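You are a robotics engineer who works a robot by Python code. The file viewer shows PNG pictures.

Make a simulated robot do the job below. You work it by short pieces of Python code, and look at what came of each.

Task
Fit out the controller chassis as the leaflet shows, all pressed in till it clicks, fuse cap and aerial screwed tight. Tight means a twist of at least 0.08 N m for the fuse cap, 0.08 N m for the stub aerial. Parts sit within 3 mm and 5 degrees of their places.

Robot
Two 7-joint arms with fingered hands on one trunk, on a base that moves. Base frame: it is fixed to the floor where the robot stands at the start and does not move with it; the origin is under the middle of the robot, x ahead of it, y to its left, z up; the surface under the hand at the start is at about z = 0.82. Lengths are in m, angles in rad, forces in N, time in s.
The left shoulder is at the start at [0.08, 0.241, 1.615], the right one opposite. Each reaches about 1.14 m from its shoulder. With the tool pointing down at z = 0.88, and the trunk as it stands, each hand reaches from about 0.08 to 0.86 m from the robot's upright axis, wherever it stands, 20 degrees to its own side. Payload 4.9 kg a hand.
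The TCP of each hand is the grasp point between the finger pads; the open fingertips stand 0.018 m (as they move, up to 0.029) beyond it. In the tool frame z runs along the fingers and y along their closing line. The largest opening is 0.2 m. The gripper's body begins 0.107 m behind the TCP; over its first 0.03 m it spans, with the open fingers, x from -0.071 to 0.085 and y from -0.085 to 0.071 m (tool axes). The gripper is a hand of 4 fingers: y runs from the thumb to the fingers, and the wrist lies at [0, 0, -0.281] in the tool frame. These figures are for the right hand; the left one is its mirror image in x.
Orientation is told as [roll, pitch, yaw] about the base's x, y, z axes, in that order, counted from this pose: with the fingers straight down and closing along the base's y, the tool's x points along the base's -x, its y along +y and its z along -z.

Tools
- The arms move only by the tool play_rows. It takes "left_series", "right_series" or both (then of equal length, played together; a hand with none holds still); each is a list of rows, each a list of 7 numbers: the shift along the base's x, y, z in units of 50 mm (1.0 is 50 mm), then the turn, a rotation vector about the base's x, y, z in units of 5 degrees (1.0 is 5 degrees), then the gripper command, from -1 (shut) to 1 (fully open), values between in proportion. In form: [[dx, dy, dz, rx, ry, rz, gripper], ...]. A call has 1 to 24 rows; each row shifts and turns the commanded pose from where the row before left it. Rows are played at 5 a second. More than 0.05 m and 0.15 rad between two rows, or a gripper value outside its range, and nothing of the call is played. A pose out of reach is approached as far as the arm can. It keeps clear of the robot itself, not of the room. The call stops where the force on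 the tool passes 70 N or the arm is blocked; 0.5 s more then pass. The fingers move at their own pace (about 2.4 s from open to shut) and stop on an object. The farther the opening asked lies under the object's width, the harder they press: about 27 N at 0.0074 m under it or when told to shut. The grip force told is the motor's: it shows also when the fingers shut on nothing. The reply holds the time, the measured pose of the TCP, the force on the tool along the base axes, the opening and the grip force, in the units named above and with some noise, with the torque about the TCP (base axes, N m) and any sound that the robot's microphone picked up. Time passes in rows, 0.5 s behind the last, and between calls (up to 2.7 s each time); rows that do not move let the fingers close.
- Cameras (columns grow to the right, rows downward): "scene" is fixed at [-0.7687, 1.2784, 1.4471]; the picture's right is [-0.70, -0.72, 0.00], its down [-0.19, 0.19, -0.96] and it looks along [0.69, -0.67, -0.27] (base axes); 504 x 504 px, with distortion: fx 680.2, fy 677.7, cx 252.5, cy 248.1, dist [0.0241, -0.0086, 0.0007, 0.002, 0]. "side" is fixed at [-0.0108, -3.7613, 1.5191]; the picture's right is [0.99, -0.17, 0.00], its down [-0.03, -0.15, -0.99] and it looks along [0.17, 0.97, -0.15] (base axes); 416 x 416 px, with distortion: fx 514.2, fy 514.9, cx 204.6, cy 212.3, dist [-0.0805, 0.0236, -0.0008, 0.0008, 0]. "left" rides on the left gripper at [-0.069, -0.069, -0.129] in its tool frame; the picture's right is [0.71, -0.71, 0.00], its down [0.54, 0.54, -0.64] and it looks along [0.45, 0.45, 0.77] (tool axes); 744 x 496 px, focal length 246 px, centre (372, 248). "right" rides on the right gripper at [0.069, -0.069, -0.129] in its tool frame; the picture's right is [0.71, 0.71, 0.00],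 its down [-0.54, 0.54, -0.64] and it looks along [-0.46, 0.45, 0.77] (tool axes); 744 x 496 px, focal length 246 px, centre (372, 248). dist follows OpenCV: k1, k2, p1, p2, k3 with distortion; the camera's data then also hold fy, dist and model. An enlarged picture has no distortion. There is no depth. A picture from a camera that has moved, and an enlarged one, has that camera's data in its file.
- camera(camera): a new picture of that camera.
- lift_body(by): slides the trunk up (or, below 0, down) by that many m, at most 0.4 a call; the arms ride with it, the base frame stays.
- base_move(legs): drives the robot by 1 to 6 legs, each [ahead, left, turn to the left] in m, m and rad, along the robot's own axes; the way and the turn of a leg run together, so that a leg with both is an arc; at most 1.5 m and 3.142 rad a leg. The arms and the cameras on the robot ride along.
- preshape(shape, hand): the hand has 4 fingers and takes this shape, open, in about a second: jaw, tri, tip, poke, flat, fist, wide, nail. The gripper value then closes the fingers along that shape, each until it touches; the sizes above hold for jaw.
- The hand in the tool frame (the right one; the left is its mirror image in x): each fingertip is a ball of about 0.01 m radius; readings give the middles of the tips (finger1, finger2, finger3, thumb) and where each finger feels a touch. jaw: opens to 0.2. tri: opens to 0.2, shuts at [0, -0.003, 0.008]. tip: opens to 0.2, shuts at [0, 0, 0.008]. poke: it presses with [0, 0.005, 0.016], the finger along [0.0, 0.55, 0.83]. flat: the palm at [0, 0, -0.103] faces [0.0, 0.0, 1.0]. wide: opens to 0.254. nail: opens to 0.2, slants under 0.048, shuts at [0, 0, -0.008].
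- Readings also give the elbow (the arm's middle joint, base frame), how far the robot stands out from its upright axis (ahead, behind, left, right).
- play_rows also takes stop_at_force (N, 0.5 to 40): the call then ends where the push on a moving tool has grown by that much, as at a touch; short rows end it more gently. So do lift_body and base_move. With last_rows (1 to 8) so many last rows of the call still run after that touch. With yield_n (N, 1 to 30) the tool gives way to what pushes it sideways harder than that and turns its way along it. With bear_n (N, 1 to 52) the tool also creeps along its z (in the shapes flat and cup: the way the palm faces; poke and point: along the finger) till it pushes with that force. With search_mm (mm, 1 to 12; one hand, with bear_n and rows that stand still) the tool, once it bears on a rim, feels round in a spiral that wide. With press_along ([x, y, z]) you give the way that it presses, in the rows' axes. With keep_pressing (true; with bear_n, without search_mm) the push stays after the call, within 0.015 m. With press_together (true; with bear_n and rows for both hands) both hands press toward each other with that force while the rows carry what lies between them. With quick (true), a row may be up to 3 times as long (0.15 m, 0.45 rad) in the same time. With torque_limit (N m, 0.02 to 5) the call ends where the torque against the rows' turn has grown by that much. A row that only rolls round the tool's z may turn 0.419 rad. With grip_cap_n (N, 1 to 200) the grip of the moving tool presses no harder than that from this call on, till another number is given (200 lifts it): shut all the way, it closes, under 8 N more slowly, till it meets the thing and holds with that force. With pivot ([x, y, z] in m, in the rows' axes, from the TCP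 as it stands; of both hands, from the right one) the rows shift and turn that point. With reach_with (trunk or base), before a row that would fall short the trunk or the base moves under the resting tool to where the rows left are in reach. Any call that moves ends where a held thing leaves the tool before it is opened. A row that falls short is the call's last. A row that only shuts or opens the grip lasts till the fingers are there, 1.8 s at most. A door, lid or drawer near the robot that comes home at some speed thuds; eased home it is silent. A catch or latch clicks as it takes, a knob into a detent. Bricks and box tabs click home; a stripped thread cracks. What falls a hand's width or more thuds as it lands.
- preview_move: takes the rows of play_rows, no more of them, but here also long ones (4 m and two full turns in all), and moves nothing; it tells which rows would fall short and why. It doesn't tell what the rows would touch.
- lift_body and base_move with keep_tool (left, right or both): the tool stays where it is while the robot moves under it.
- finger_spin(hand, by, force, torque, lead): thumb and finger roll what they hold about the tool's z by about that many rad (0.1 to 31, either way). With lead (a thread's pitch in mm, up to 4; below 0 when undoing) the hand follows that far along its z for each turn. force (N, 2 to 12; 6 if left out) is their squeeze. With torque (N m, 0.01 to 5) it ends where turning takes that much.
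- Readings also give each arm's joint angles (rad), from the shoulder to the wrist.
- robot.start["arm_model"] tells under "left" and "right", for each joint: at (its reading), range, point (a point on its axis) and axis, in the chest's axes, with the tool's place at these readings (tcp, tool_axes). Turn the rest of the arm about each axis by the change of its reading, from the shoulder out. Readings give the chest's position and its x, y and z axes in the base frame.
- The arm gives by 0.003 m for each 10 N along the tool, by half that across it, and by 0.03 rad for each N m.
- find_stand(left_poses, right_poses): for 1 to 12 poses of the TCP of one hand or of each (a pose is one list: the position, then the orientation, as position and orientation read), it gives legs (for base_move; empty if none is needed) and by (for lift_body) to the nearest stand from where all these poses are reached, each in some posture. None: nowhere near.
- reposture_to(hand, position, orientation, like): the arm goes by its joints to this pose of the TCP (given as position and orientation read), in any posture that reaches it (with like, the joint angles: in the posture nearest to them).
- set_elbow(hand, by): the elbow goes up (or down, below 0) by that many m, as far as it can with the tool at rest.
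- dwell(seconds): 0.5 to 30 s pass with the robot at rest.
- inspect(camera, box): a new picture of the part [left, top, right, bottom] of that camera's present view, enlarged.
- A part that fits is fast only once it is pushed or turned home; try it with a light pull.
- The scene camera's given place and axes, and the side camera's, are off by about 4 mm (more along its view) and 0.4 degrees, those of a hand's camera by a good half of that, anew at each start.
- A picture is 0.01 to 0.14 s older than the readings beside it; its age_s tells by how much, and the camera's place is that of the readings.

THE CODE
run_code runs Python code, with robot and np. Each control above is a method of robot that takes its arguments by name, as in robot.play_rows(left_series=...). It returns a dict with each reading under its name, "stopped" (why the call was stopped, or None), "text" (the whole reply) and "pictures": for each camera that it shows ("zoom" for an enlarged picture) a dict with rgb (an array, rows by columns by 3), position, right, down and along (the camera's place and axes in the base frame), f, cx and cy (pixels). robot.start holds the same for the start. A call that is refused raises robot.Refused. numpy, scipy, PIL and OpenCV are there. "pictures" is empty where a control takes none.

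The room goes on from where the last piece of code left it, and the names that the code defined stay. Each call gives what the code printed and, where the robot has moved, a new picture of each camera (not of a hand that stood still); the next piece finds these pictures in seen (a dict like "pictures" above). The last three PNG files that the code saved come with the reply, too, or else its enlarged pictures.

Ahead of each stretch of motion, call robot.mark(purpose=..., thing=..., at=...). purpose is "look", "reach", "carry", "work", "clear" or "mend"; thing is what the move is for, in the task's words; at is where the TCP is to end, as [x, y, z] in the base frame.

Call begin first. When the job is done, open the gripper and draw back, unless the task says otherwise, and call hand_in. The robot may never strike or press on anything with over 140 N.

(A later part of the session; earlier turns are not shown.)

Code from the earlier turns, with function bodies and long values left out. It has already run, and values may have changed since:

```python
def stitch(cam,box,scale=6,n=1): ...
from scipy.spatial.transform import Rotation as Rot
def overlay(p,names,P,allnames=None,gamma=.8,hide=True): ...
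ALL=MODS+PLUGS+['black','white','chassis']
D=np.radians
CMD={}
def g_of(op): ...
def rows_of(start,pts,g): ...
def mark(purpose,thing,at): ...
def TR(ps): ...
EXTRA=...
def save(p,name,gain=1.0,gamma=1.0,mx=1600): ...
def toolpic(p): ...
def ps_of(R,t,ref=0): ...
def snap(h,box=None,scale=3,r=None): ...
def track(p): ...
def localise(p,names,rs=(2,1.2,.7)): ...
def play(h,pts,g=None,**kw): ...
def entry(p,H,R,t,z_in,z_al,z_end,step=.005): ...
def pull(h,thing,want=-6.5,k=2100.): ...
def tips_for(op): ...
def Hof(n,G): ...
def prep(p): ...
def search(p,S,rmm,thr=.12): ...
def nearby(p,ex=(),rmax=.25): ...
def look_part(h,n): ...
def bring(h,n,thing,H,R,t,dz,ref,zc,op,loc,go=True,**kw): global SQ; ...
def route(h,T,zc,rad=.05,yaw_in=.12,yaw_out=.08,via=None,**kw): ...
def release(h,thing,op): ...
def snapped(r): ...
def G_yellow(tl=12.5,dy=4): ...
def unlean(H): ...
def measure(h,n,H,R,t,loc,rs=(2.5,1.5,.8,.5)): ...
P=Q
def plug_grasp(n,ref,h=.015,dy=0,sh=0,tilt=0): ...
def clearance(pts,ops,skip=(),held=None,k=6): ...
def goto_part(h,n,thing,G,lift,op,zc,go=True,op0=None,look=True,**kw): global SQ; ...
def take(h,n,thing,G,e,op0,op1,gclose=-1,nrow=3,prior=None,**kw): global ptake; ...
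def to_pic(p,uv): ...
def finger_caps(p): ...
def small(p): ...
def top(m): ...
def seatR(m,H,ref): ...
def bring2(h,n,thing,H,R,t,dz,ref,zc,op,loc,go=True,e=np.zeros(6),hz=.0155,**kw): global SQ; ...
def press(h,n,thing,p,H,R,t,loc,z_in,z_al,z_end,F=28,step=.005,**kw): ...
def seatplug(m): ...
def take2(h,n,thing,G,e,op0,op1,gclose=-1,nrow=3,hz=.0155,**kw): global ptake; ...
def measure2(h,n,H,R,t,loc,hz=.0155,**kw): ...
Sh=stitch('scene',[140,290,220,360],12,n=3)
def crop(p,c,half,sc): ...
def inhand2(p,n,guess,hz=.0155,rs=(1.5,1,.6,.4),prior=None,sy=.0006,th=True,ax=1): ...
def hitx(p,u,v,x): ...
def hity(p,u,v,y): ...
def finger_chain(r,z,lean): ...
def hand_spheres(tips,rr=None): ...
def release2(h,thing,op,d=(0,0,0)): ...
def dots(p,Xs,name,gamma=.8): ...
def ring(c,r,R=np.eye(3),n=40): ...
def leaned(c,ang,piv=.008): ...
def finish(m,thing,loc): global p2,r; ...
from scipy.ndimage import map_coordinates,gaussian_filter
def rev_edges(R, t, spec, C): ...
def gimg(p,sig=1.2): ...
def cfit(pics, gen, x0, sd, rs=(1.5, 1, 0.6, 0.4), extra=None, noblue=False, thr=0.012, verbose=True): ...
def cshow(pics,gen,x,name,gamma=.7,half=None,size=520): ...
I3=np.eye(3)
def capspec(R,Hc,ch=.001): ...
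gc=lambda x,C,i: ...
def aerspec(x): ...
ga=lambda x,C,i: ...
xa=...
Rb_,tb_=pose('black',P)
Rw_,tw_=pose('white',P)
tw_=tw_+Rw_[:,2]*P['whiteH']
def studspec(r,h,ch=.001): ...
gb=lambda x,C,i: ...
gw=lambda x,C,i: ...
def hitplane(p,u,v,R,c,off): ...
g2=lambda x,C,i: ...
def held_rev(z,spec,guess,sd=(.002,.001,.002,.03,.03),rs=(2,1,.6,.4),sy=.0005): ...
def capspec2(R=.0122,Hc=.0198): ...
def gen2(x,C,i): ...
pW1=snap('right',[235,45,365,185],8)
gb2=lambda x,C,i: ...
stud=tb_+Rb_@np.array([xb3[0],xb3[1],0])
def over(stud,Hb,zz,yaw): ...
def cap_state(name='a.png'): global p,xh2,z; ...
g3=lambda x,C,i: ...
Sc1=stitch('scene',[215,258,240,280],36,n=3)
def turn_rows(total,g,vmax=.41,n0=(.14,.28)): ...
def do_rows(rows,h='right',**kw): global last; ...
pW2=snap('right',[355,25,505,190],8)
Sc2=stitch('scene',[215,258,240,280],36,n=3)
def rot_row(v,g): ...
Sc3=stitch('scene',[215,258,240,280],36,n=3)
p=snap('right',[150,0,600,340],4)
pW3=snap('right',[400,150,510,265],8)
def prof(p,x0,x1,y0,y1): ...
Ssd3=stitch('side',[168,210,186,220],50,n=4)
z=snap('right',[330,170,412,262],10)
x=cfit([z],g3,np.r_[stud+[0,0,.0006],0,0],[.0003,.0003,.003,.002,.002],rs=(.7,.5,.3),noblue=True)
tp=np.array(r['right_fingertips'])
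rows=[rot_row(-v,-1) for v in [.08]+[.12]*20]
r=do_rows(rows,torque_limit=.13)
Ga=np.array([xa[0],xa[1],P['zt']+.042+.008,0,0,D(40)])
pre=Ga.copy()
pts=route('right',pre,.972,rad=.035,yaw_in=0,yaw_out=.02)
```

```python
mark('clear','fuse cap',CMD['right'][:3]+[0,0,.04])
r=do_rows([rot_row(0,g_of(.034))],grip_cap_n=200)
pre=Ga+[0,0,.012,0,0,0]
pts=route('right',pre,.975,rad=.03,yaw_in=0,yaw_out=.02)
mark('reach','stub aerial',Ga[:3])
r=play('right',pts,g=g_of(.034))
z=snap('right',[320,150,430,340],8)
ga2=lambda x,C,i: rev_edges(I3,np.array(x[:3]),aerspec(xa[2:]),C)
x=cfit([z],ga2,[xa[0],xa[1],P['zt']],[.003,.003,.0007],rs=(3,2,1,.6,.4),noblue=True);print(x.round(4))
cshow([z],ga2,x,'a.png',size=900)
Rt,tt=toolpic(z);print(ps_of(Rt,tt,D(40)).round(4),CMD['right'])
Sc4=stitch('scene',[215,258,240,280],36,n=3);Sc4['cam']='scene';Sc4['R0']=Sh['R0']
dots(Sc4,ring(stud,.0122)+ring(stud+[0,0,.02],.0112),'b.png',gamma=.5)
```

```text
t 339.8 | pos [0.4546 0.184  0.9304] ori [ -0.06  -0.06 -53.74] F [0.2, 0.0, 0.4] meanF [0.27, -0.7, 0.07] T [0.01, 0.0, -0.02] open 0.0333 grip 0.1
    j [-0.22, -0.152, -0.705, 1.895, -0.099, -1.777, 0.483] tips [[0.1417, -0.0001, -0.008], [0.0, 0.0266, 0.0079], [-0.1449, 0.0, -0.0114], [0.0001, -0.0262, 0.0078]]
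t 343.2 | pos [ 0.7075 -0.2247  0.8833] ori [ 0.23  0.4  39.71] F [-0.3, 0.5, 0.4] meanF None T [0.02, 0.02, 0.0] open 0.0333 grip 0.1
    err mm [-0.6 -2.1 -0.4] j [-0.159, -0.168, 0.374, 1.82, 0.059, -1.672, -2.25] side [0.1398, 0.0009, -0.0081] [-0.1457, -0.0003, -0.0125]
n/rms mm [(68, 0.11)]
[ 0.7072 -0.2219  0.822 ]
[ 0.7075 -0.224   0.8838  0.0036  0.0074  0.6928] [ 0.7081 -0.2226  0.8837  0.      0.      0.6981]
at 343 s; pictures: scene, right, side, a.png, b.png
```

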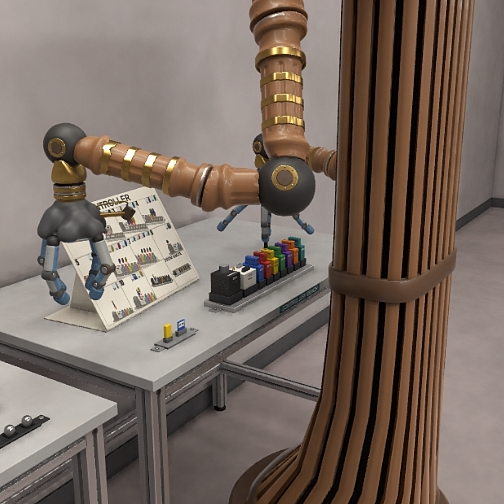

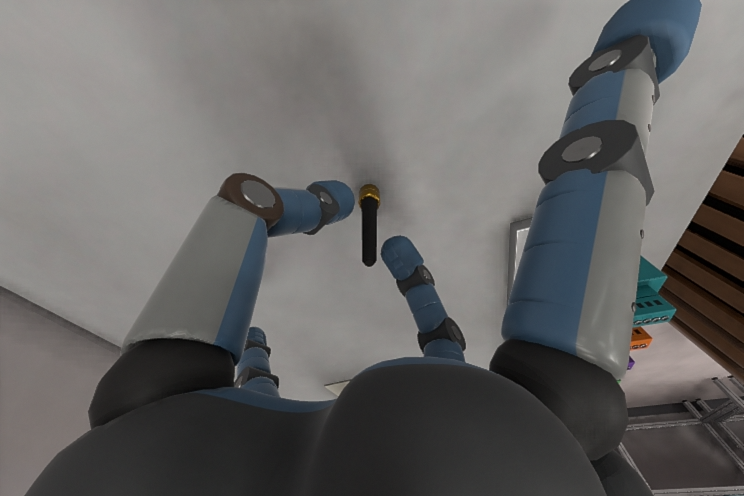

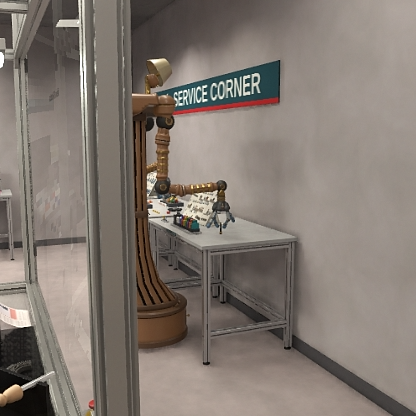

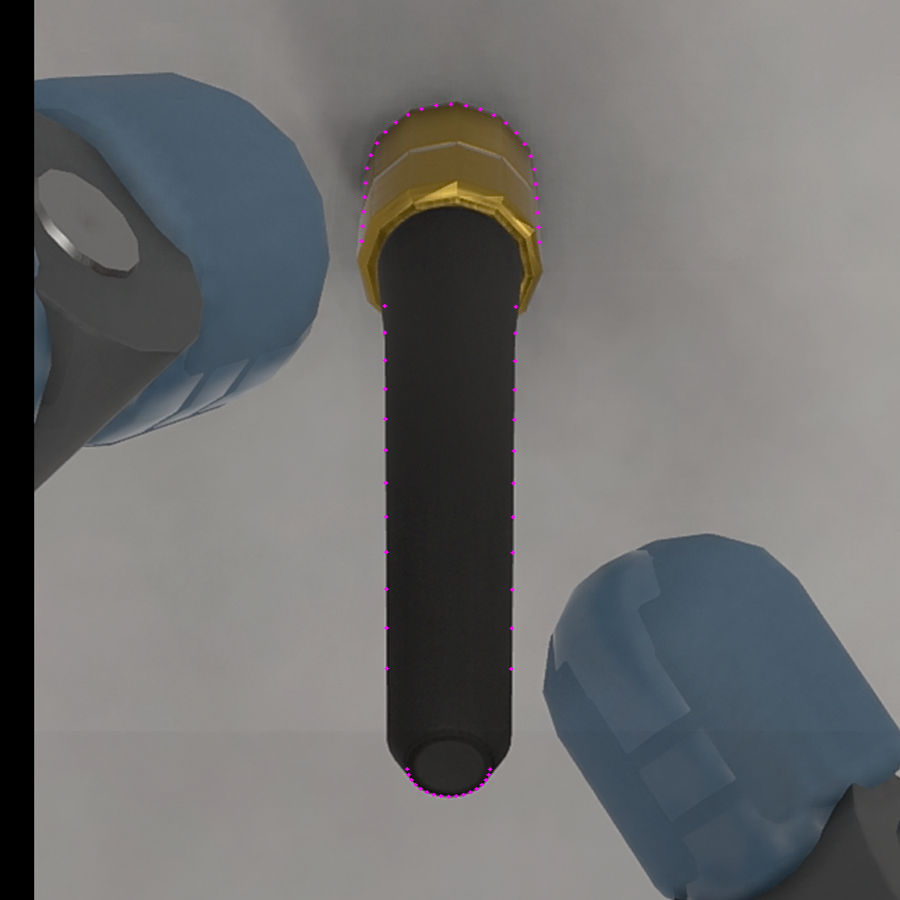

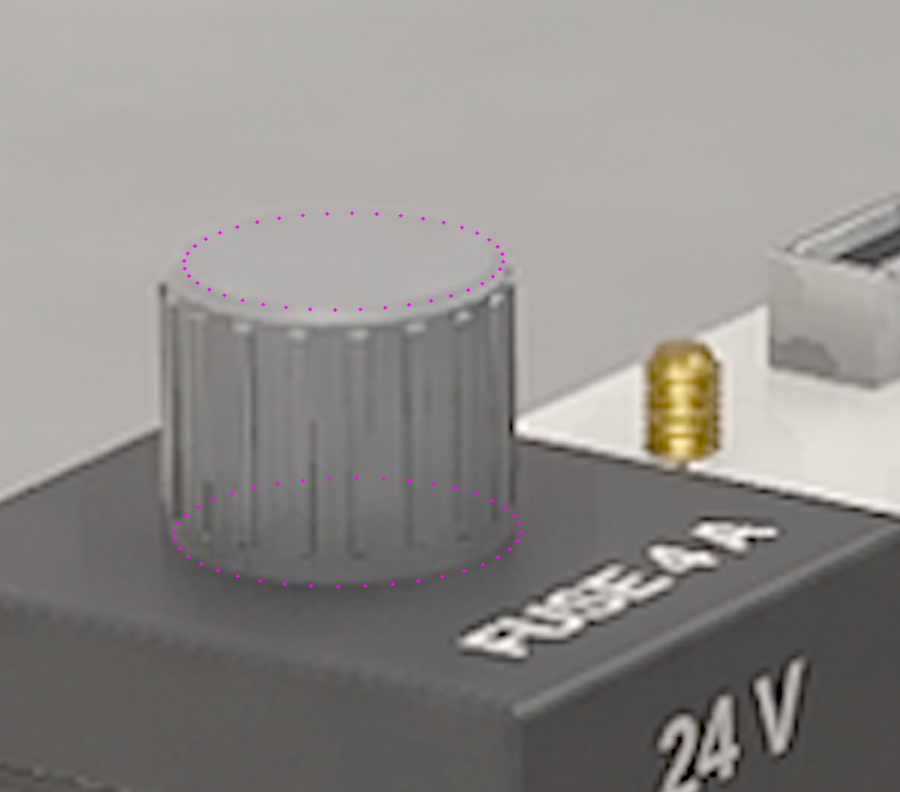

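```python
cur=ps_of(Rt,tt,D(40));want=np.array([x[0],x[1],x[2]+.050,0,0,cur[5]])
c=CMD['right']+(want-cur)*np.array([1,1,1,.7,.7,0])
mid=c.copy();mid[2]+=.005
r=play('right',[mid,c],g=[g_of(.026),g_of(.020)])
z=snap('right',[320,150,430,340],8)
x=cfit([z],ga2,x,[.002,.002,.0007],rs=(1.5,1,.6,.4),noblue=True);print(x.round(4))
Rt,tt=toolpic(z);tp=np.array(z['tips']);print(tp[1],tp[3])
print('rod at pinch, tool frame',(Rt.T@(x+[0,0,.042]-tt)*1000).round(1),'axis',(Rt.T@[0,0,1]).round(4))
cshow([z],ga2,x,'a.png',size=700)
```

```text
t 344.1 | pos [ 0.7081 -0.2204  0.8715] ori [ 0.06 -0.11 39.71] F [-0.2, -1.1, 0.4] meanF None T [-0.01, -0.02, -0.01] open 0.0235 grip 3.2
    err mm [ 0.3  0.2 -0.4] j [-0.161, -0.171, 0.368, 1.796, 0.065, -1.635, -2.244] side [0.1463, 0.0005, -0.0136] [-0.1457, -0.0003, -0.0125]
n/rms mm [(63, 0.09)]
[ 0.7077 -0.2219  0.8212]
[0.0002 0.021  0.0083] [-0.0002 -0.0208  0.0082]
rod at pinch, tool frame [ 1.  -0.2  8.2] axis [-0.0011  0.0025 -1.    ]
at 344 s; pictures: scene, right, side, a.png
```

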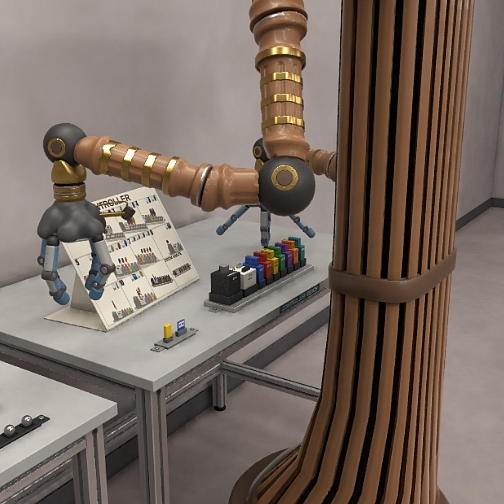

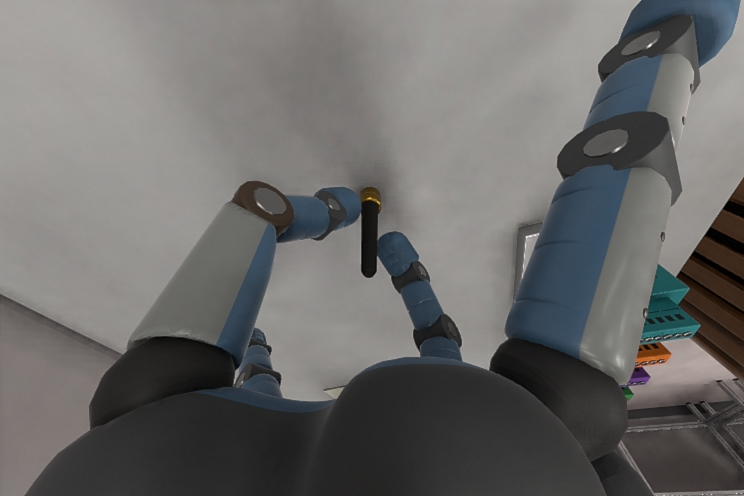

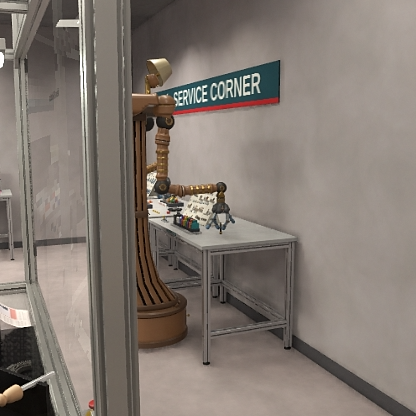

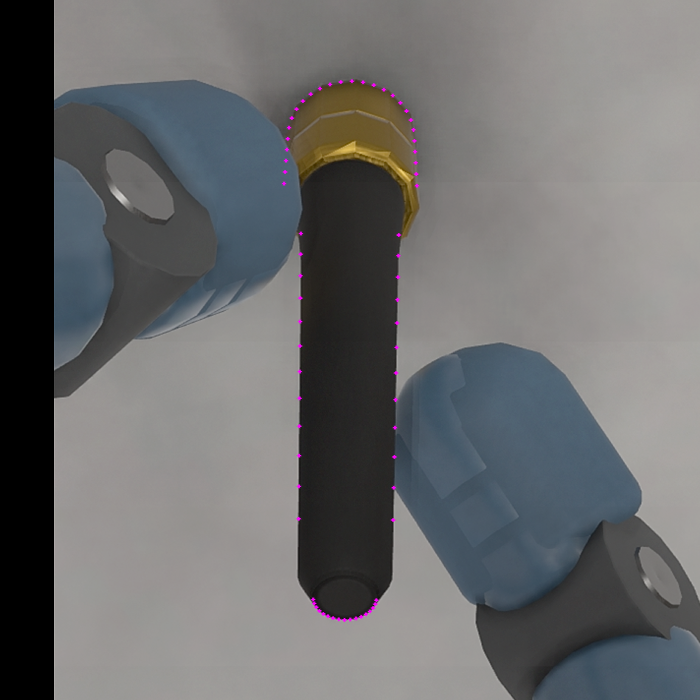

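```python
c=CMD['right'].copy();c[:3]+=Rt@np.array([.0009,-.0002,0])
r=play('right',[c,c,c],g=[g_of(.017),g_of(.015),-1])
print(r['right_fingertips'])
z=snap('right',[320,150,430,340],8)
Ha,xha,gena=held_rev(z,aerspec(xa[2:]),[0,0,.0502,0,0],sd=(.003,.003,.001,.03,.03),rs=(2,1,.6,.4),sy=.001)
cshow([z],gena,xha,'a.png',size=800)
```

```text
t 345.4 | pos [ 0.7078 -0.2225  0.8714] ori [ 0.06 -0.11 39.71] F [0.1, -0.7, 0.6] meanF [-0.09, -0.34, -0.15] T [-0.02, -0.01, 0.0] open 0.0181 grip 27.5
    > right_touch: [-, [0.0, 0.0048, 0.0043], -, [-0.0006, -0.0063, 0.0043]]
    err mm [ 0.5 -1.2 -0.5] j [-0.161, -0.171, 0.37, 1.796, 0.065, -1.634, -2.246] side [0.1313, 0.0008, -0.0002] [-0.1307, -0.0002, -0.0026]
[[0.1313, 0.0008, -0.0002], [0.0009, 0.0122, 0.0039], [-0.1307, -0.0002, -0.0026], [-0.0005, -0.0131, 0.0061]]
n/rms mm [(50, 0.12)]
held: bottom mm [-0.1  1.9 48.4] tilt deg [-3.2  -0.29] tips mid [ 0.2 -0.4  5. ]
at 345 s; pictures: scene, right, side, a.png
```

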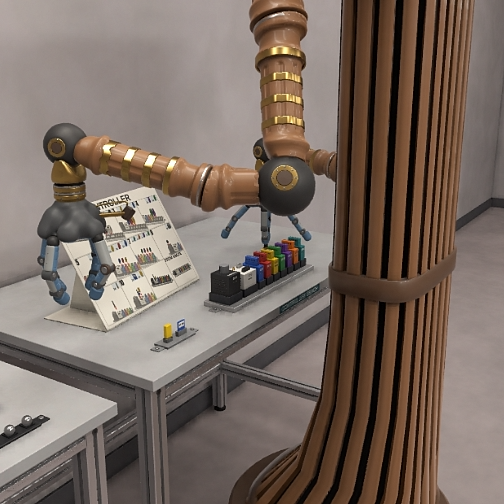

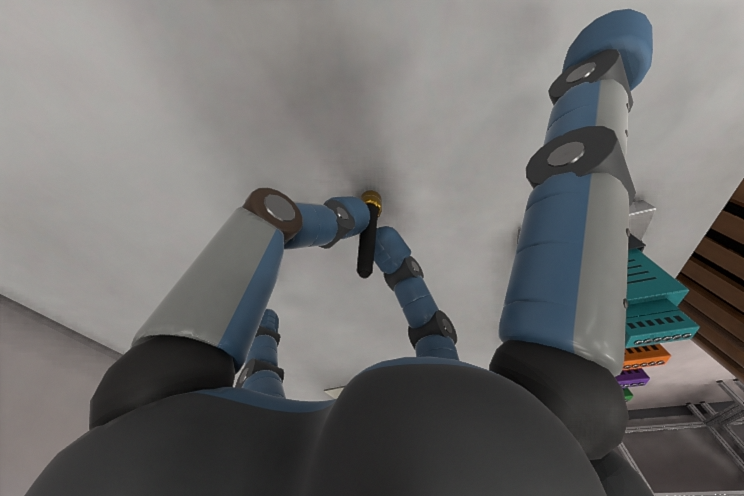

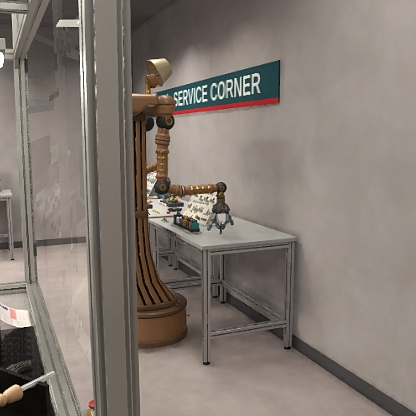

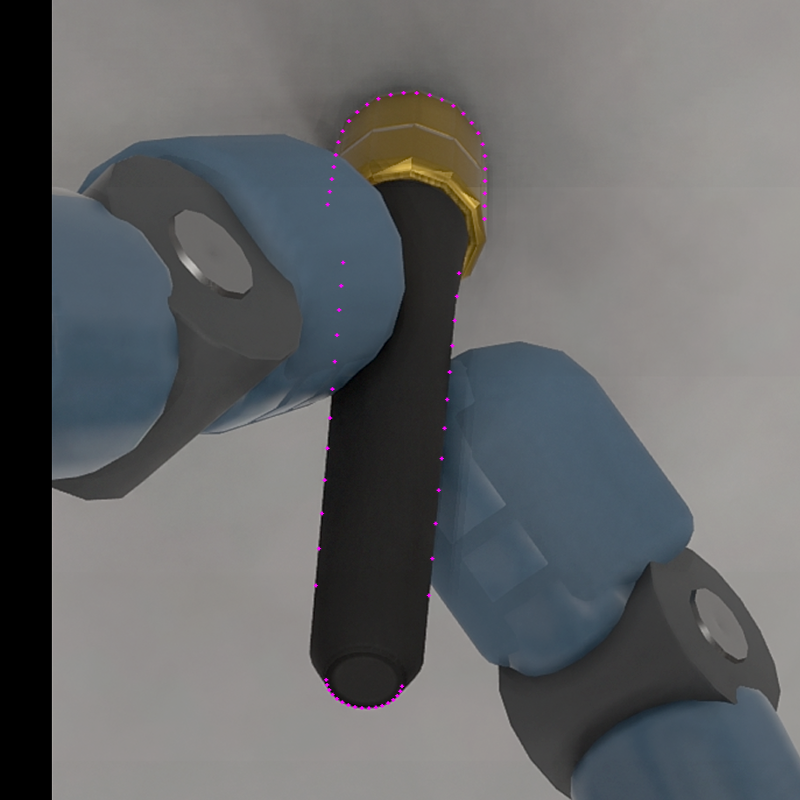

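```python
r=do_rows([rot_row(0,-1)]*2,grip_cap_n=10)
z=snap('right',[320,150,430,340],8)
Ha,xha,gena=held_rev(z,aerspec(xa[2:]),xha,sd=(.003,.003,.002,.03,.03),rs=(2,1,.6,.4),sy=.001)
cshow([z],gena,xha,'a.png',size=800)
```

```text
t 346.3 | pos [ 0.7078 -0.2224  0.8714] ori [ 0.06 -0.11 39.71] F [-0.1, 0.5, 0.2] meanF [0.14, -0.21, 0.06] T [-0.04, 0.06, 0.03] open 0.0171 grip 10.9
    > right_touch: [-, [0.0003, 0.0052, 0.0057], -, [-0.0008, -0.0075, 0.0064]]
    j [-0.161, -0.171, 0.37, 1.796, 0.065, -1.634, -2.246] tips [[0.1228, -0.0004, 0.0038], [-0.0002, 0.0118, 0.0056], [-0.116, -0.0007, 0.0065], [0.0006, -0.0134, 0.0061]]
n/rms mm [(50, 0.12)]
held: bottom mm [ 0.1  0.9 48.8] tilt deg [-2.33 -0.41] tips mid [ 0.2 -0.8  5.9]
at 346 s; pictures: scene, side, a.png
```

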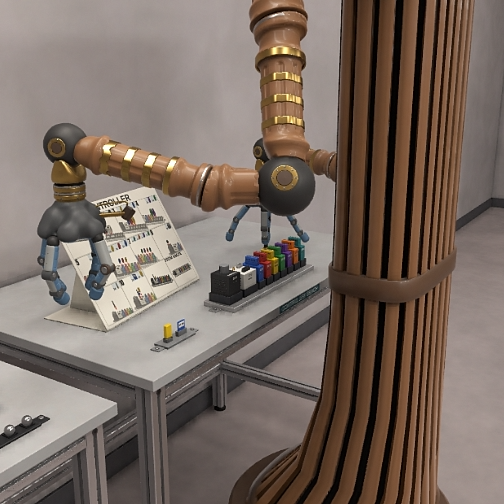

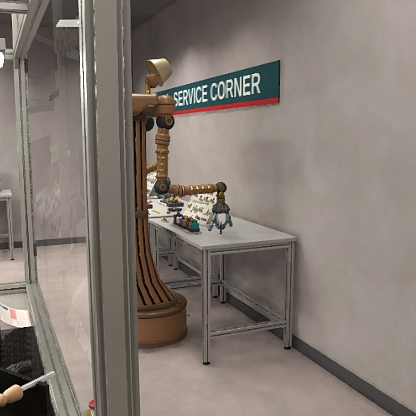

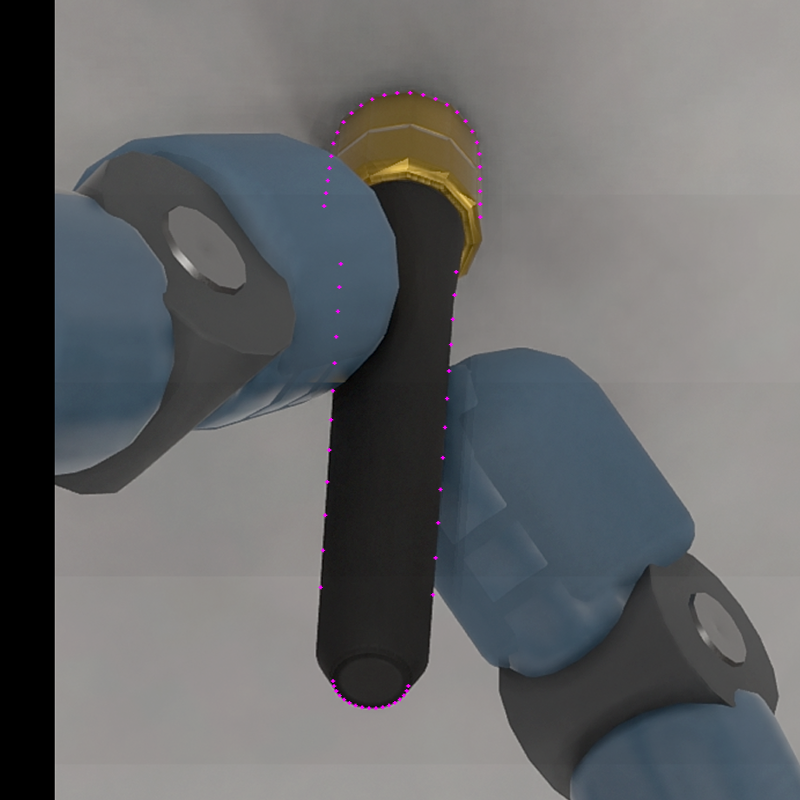

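```python
def studspec2(r,h): return [('rim',r,0.0002,'near'),('side',r,0,r,h-.001,4),('rim',r-.0012,h,'far')]
gw2=lambda x,C,i: rev_edges(Rw_,tw_+Rw_@np.array([x[0],x[1],x[4]]),studspec2(x[2],x[3]),C)
xw=cfit([pW1,pW2,pW3],gw2,[.0145,.015,.003,.008,0],[.002,.002,.0003,.0005,.0003],rs=(1.5,1,.6,.4));print(xw.round(4))
cshow([pW1,pW2,pW3],gw2,xw,'a.png',half=90)
wst=tw_+Rw_@np.array([xw[0],xw[1],xw[4]]);print(wst)
def level_target(Hh,pt,yaw):
    # tool pose with the held part's axis vertical and its bottom centre at pt
    R0=TR(np.array([0,0,0,0,0,yaw]))[0];a=R0@Hh[0][:,2];v=np.cross(a,[0,0,1])
    Rn=Rot.from_rotvec(v/max(np.linalg.norm(v),1e-9)*np.arcsin(np.linalg.norm(v))).as_matrix()@R0
    return ps_of(Rn,pt-Rn@Hh[1],yaw)
T=level_target(Ha,wst+[0,0,.022],D(135));print(T,np.degrees(T[3:]))
pts=route('right',T-np.array([.0005,-.001,.0005,0,0,0]),.995,rad=.03,yaw_in=0,yaw_out=.02);SQ='both'
heldA=[(Ha[1]+Ha[0][:,2]*s,.012 if s<.015 else .007) for s in(.008,.02,.035,.05,.065,.08)]
clearance(pts,.006,skip=['aerial','aerialbase','table'],held=heldA,k=8)
print(robot.preview_move(right_series=rows_of(CMD['right'],pts,0))['text'][:60])
SQ='both';clearance([level_target(Ha,wst,D(y)) for y in np.linspace(135,-200,60)],.006,skip=['aerial','aerialbase'])
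```

```text
n/rms mm [(41, 0.18), (38, 0.11), (42, 0.14)]
[0.0141 0.0143 0.003  0.0078 0.0004]
[0.4769 0.1315 0.8984]
[ 0.4758  0.131   0.9693 -0.0407  0.0072  2.356 ] [ -2.3296   0.41   134.9917]
clearance mm: [('white', 18, 15.0), ('black', 23, 15.0), ('pblue', 26, 12.25), ('cap', 30, 15.0), ('pred', 34, 11.25), ('blue', 41, 12.25), ('pyellow', 44, 10.25), ('red', 47, 11.25)]
every row is in reach
right fingertips at the last pose, as 
clearance mm: [('pred', 10, 37.0), ('cap', 15, 21.25), ('pyellow', 19, 37.5), ('white', 22, 5.5), ('black', 23, 21.25), ('red', 24, 39.75)]
at 346 s; pictures: scene, side, a.png
```

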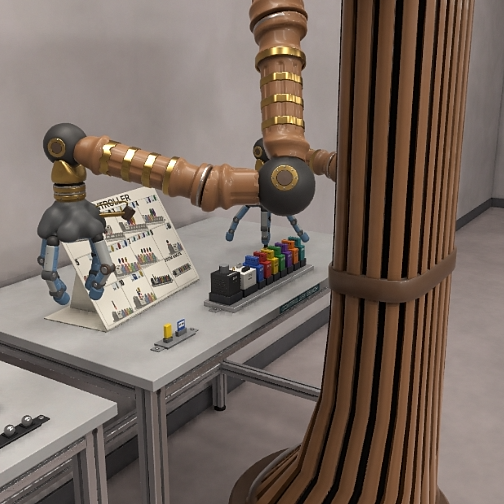

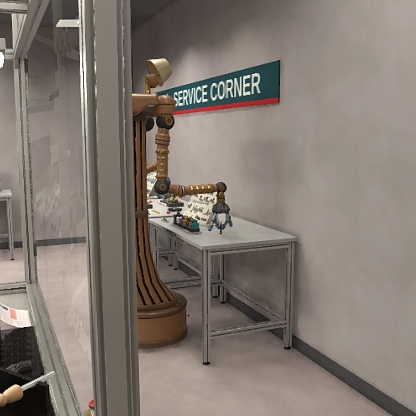

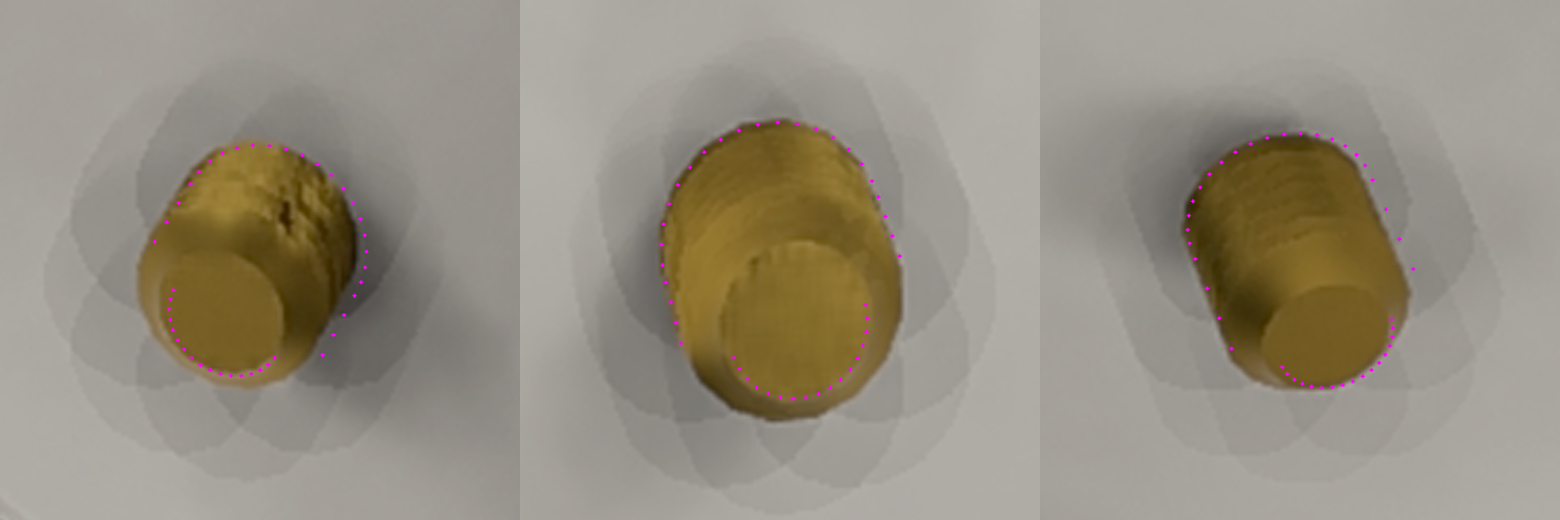

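```python
mark('carry','stub aerial',wst+[0,0,.052])
r=play('right',pts)
def aer_state(name='a.png',stud_vis=False):
    global p,z,Ha,xha,gena
    p=snap('right',[150,0,600,340],4)
    localise(p,['chassis','black','white','blue']);track(p)
    z=snap('right',[310,140,440,300],8);z['d']=p['d'];z['T']=p['T']
    Ha,xha,gena=held_rev(z,aerspec(xa[2:]),xha,sd=(.003,.003,.001,.03,.03),rs=(2,1,.6,.4),sy=.001)
    Rt,tt=toolpic(z);print('aerial bottom - stud',((tt+Rt@Ha[1]-wst)*1000).round(1),'axis',(Rt@Ha[0][:,2]).round(3))
    def g_(x,C,i):
        a,b=gena(xha,C,i);c,d=gw2(xw,C,i);return np.r_[a,c],np.r_[b,d]
    cshow([z],g_ if stud_vis else gena,xha,name,size=900,gamma=.7)
aer_state(stud_vis=True)
save(overlay(p,['black','white'],P,ALL,gamma=.7),'b.png',mx=1200)
```

```text
t 350.0 | pos [0.4755 0.132  0.968 ] ori [ -2.12   0.46 134.53] F [0.1, 0.7, -0.5] meanF None T [0.03, 0.0, 0.02] open 0.0173 grip 10.1
    > right_touch: [-, [-0.0003, 0.0047, 0.006], -, [0.0001, -0.0073, 0.0063]]
    err mm [ 0.2 -0.  -0.8] j [-0.773, -0.209, -0.136, 2.075, -0.051, -1.833, -2.81] side [0.1221, 0.0001, 0.0036] [-0.1144, 0.0003, 0.005]
0 right [ 0.6  0.2 -0.3  2.3  0.4  0.4] chassis:248/0.4 black:64/0.2 white:147/0.9 blue:82/1.8
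tracking error by picture mm [ 1.4 -1.5 -0.2] deg [ 0.07  0.04 -0.39]
n/rms mm [(50, 0.11)]
held: bottom mm [ 0.1  0.7 48.9] tilt deg [-1.97 -0.34] tips mid [ 0.5 -0.5  5.4]
aerial bottom - stud [ 1.  -0.4 21.3] axis [-0.005 -0.002  1.   ]
at 350 s; pictures: scene, right, side, a.png, b.png
```

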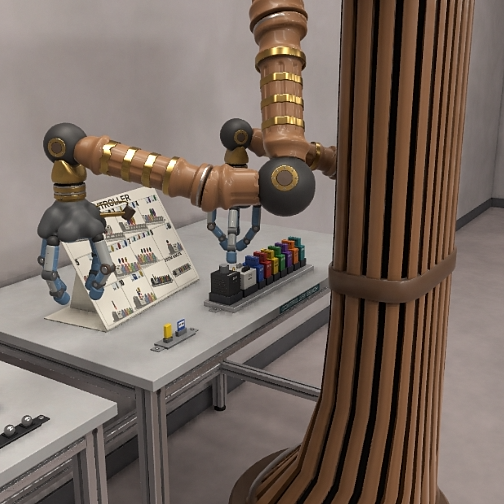

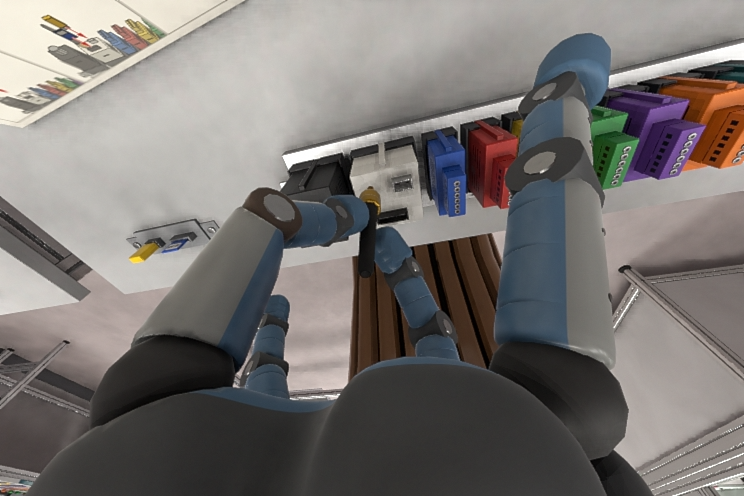

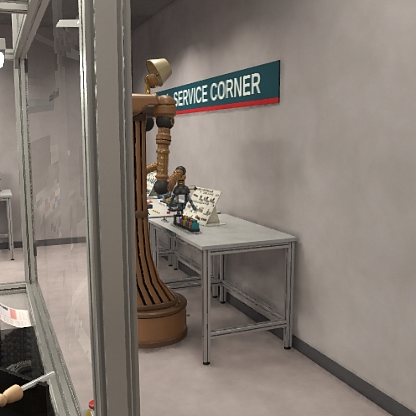

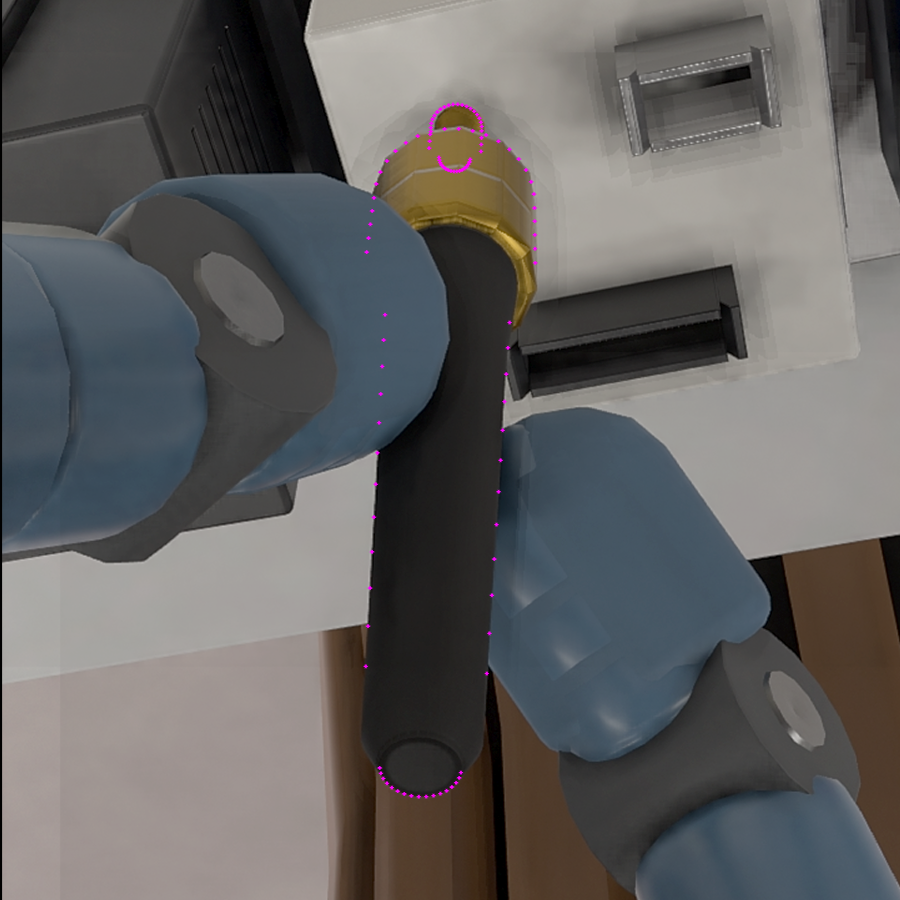

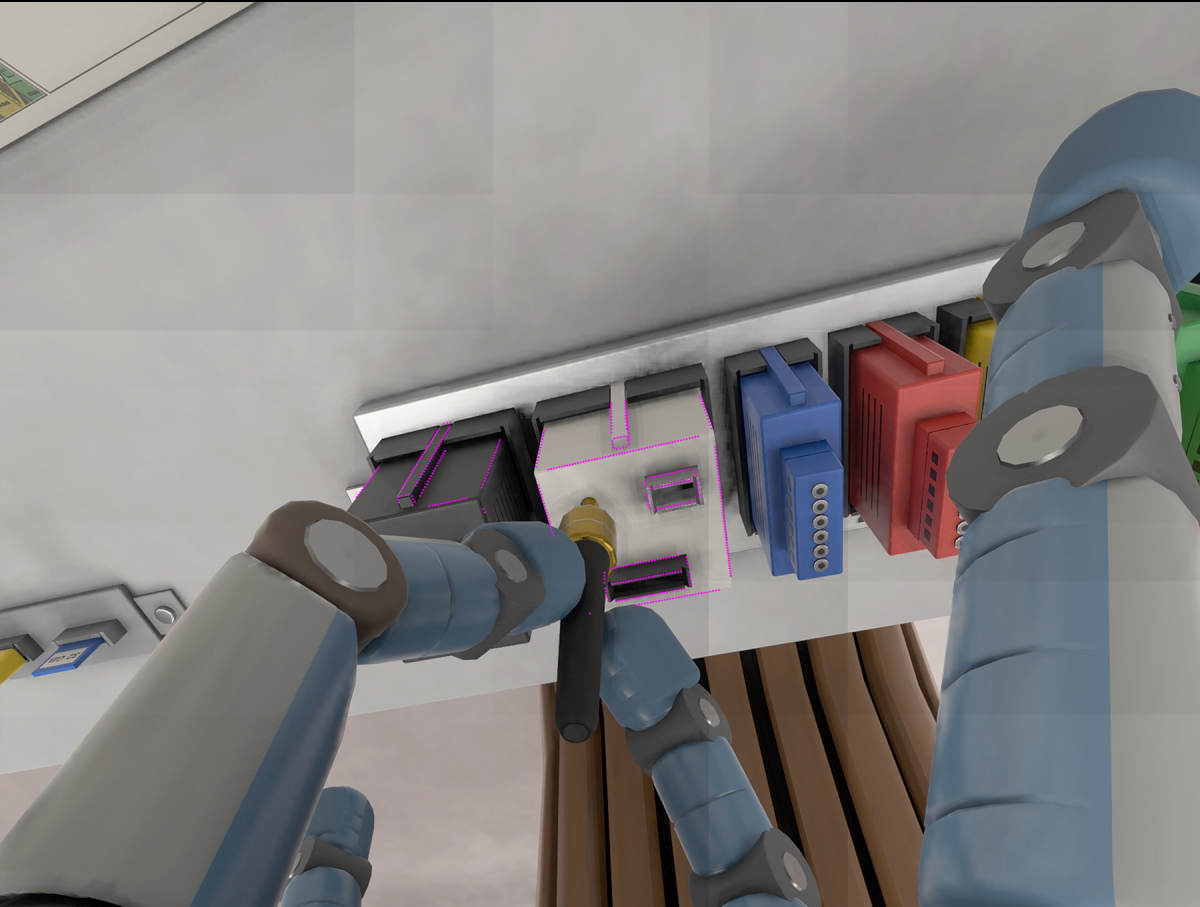

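```python
c=CMD['right']+np.array([-.001,.0004,0,0,0,0])
r=play('right',[c+[0,0,-.006,0,0,0],c+[0,0,-.0112,0,0,0]])
aer_state()
```

```text
t 350.7 | pos [0.475  0.1323 0.9574] ori [ -2.23   0.34 134.47] F [0.2, 0.0, -0.4] meanF None T [-0.01, 0.01, -0.01] open 0.0173 grip 10.0
    > right_touch: [-, [0.0001, 0.005, 0.006], -, [0.0, -0.007, 0.0058]]
    err mm [ 0.7 -0.1 -0.2] j [-0.773, -0.215, -0.136, 2.051, -0.051, -1.803, -2.808] side [0.1221, 0.0001, 0.0036] [-0.1144, 0.0003, 0.005]
0 right [ 1.5 -0.2  0.2  2.2 -0.  -0.5] chassis:244/0.4 black:65/0.5 white:140/1.4 blue:89/1.8
tracking error by picture mm [ 2.  -0.9 -0.4] deg [ 0.16 -0.   -0.49]
n/rms mm [(50, 0.09)]
held: bottom mm [-0.2  0.9 48.9] tilt deg [-2.02 -0.47] tips mid [ 0.5 -0.5  5.4]
aerial bottom - stud [0.3 0.7 9.8] axis [-0.001 -0.003  1.   ]
at 351 s; pictures: scene, right, side, a.png
```

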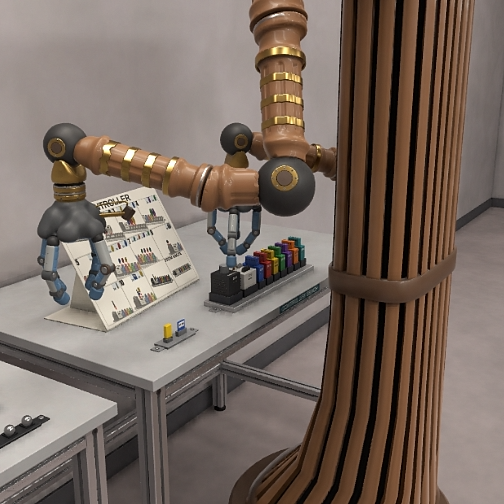

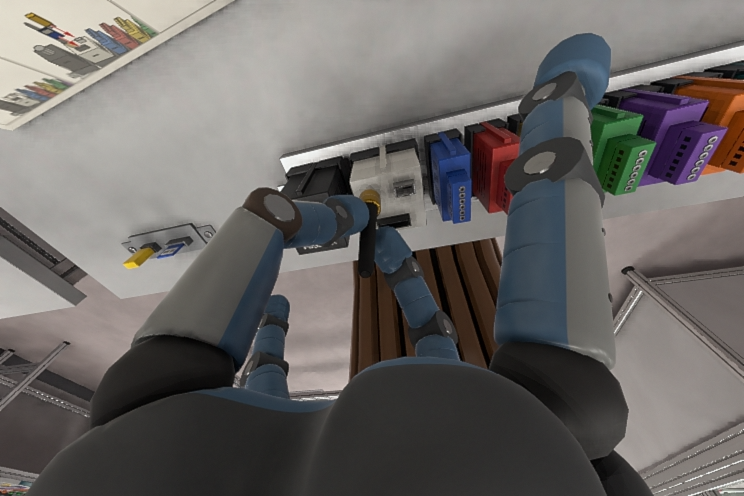

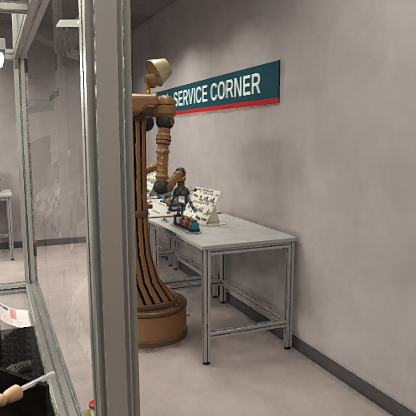

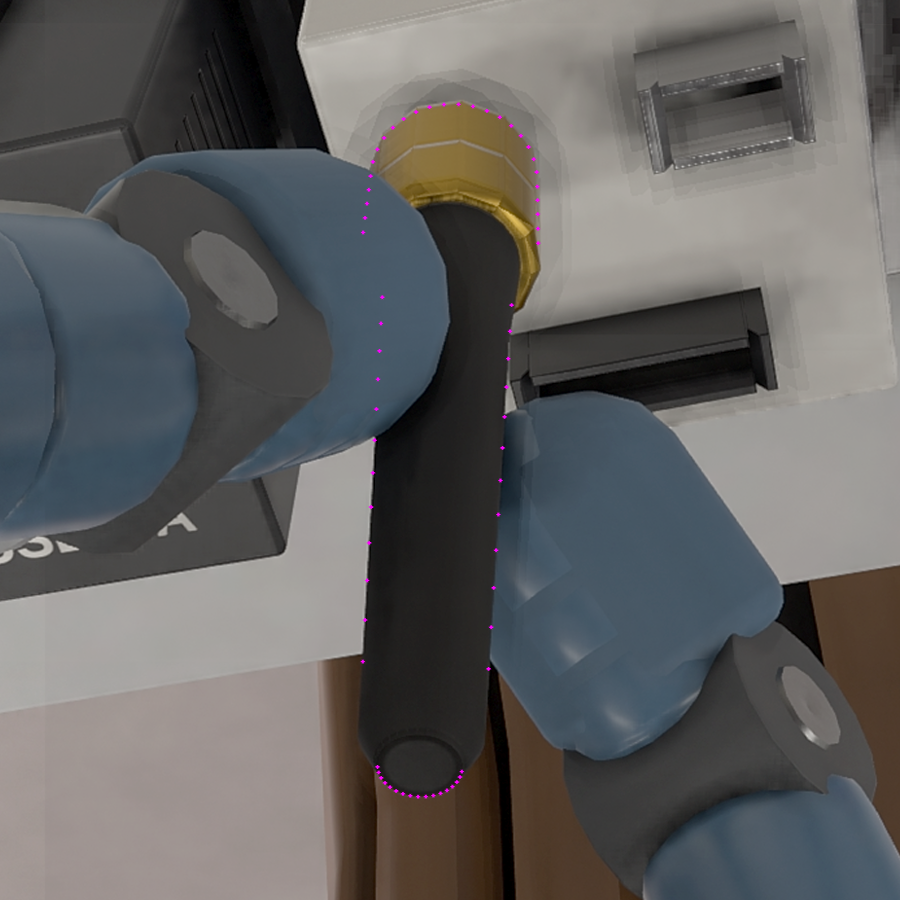

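```python
c=CMD['right']+np.array([-.0003,-.0005,0,0,0,0])
pts=[c+[0,0,-d,0,0,0] for d in(.001,.0028,.0046,.0064,.0082,.0095)]
r=play('right',pts,stop_at_force=2.5);print(r['stopped'])
aer_state()
Sa0=stitch('scene',[222,235,262,285],18,n=3);save(Sa0,'b.png',gamma=.6)
```

```text
t 352.4 | pos [0.4752 0.1313 0.9515] ori [ -2.35   0.34 134.47] F [-0.4, -0.8, 1.3] meanF None T [0.01, 0.0, 0.0] open 0.0172 grip 10.5
    > right_touch: [-, [0.0004, 0.0049, 0.0051], -, [0.0, -0.0062, 0.006]]
    > stopped in row 6 (right hand): the force on the tool changed by as much as was asked; the commanded pose now lies on the row's line, as far along as the tool got
    err mm [ 1.2 -0.6  0. ] j [-0.771, -0.22, -0.136, 2.039, -0.051, -1.784, -2.808] side [0.1221, 0.0001, 0.0036] [-0.1144, 0.0003, 0.005]
stopped in row 6 (right hand): the force on the tool changed by as much as was asked; the commanded pose now lies on the row's line, as far along as the tool got
0 right [ 0.5  0.3  0.6  1.2 -1.3  1.1] chassis:238/0.3 black:64/0.4 white:135/1.7 blue:90/1.9
tracking error by picture mm [ 1.9 -1.1 -1.2] deg [ 0.01  0.06 -0.49]
n/rms mm [(51, 0.11)]
held: bottom mm [ 0.2  0.7 48.6] tilt deg [-1.72 -0.12] tips mid [ 0.5 -0.5  5.4]
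aerial bottom - stud [ 0.3 -0.2  3.3] axis [-0.012 -0.003  1.   ]
at 352 s; pictures: scene, right, side, a.png, b.png
```

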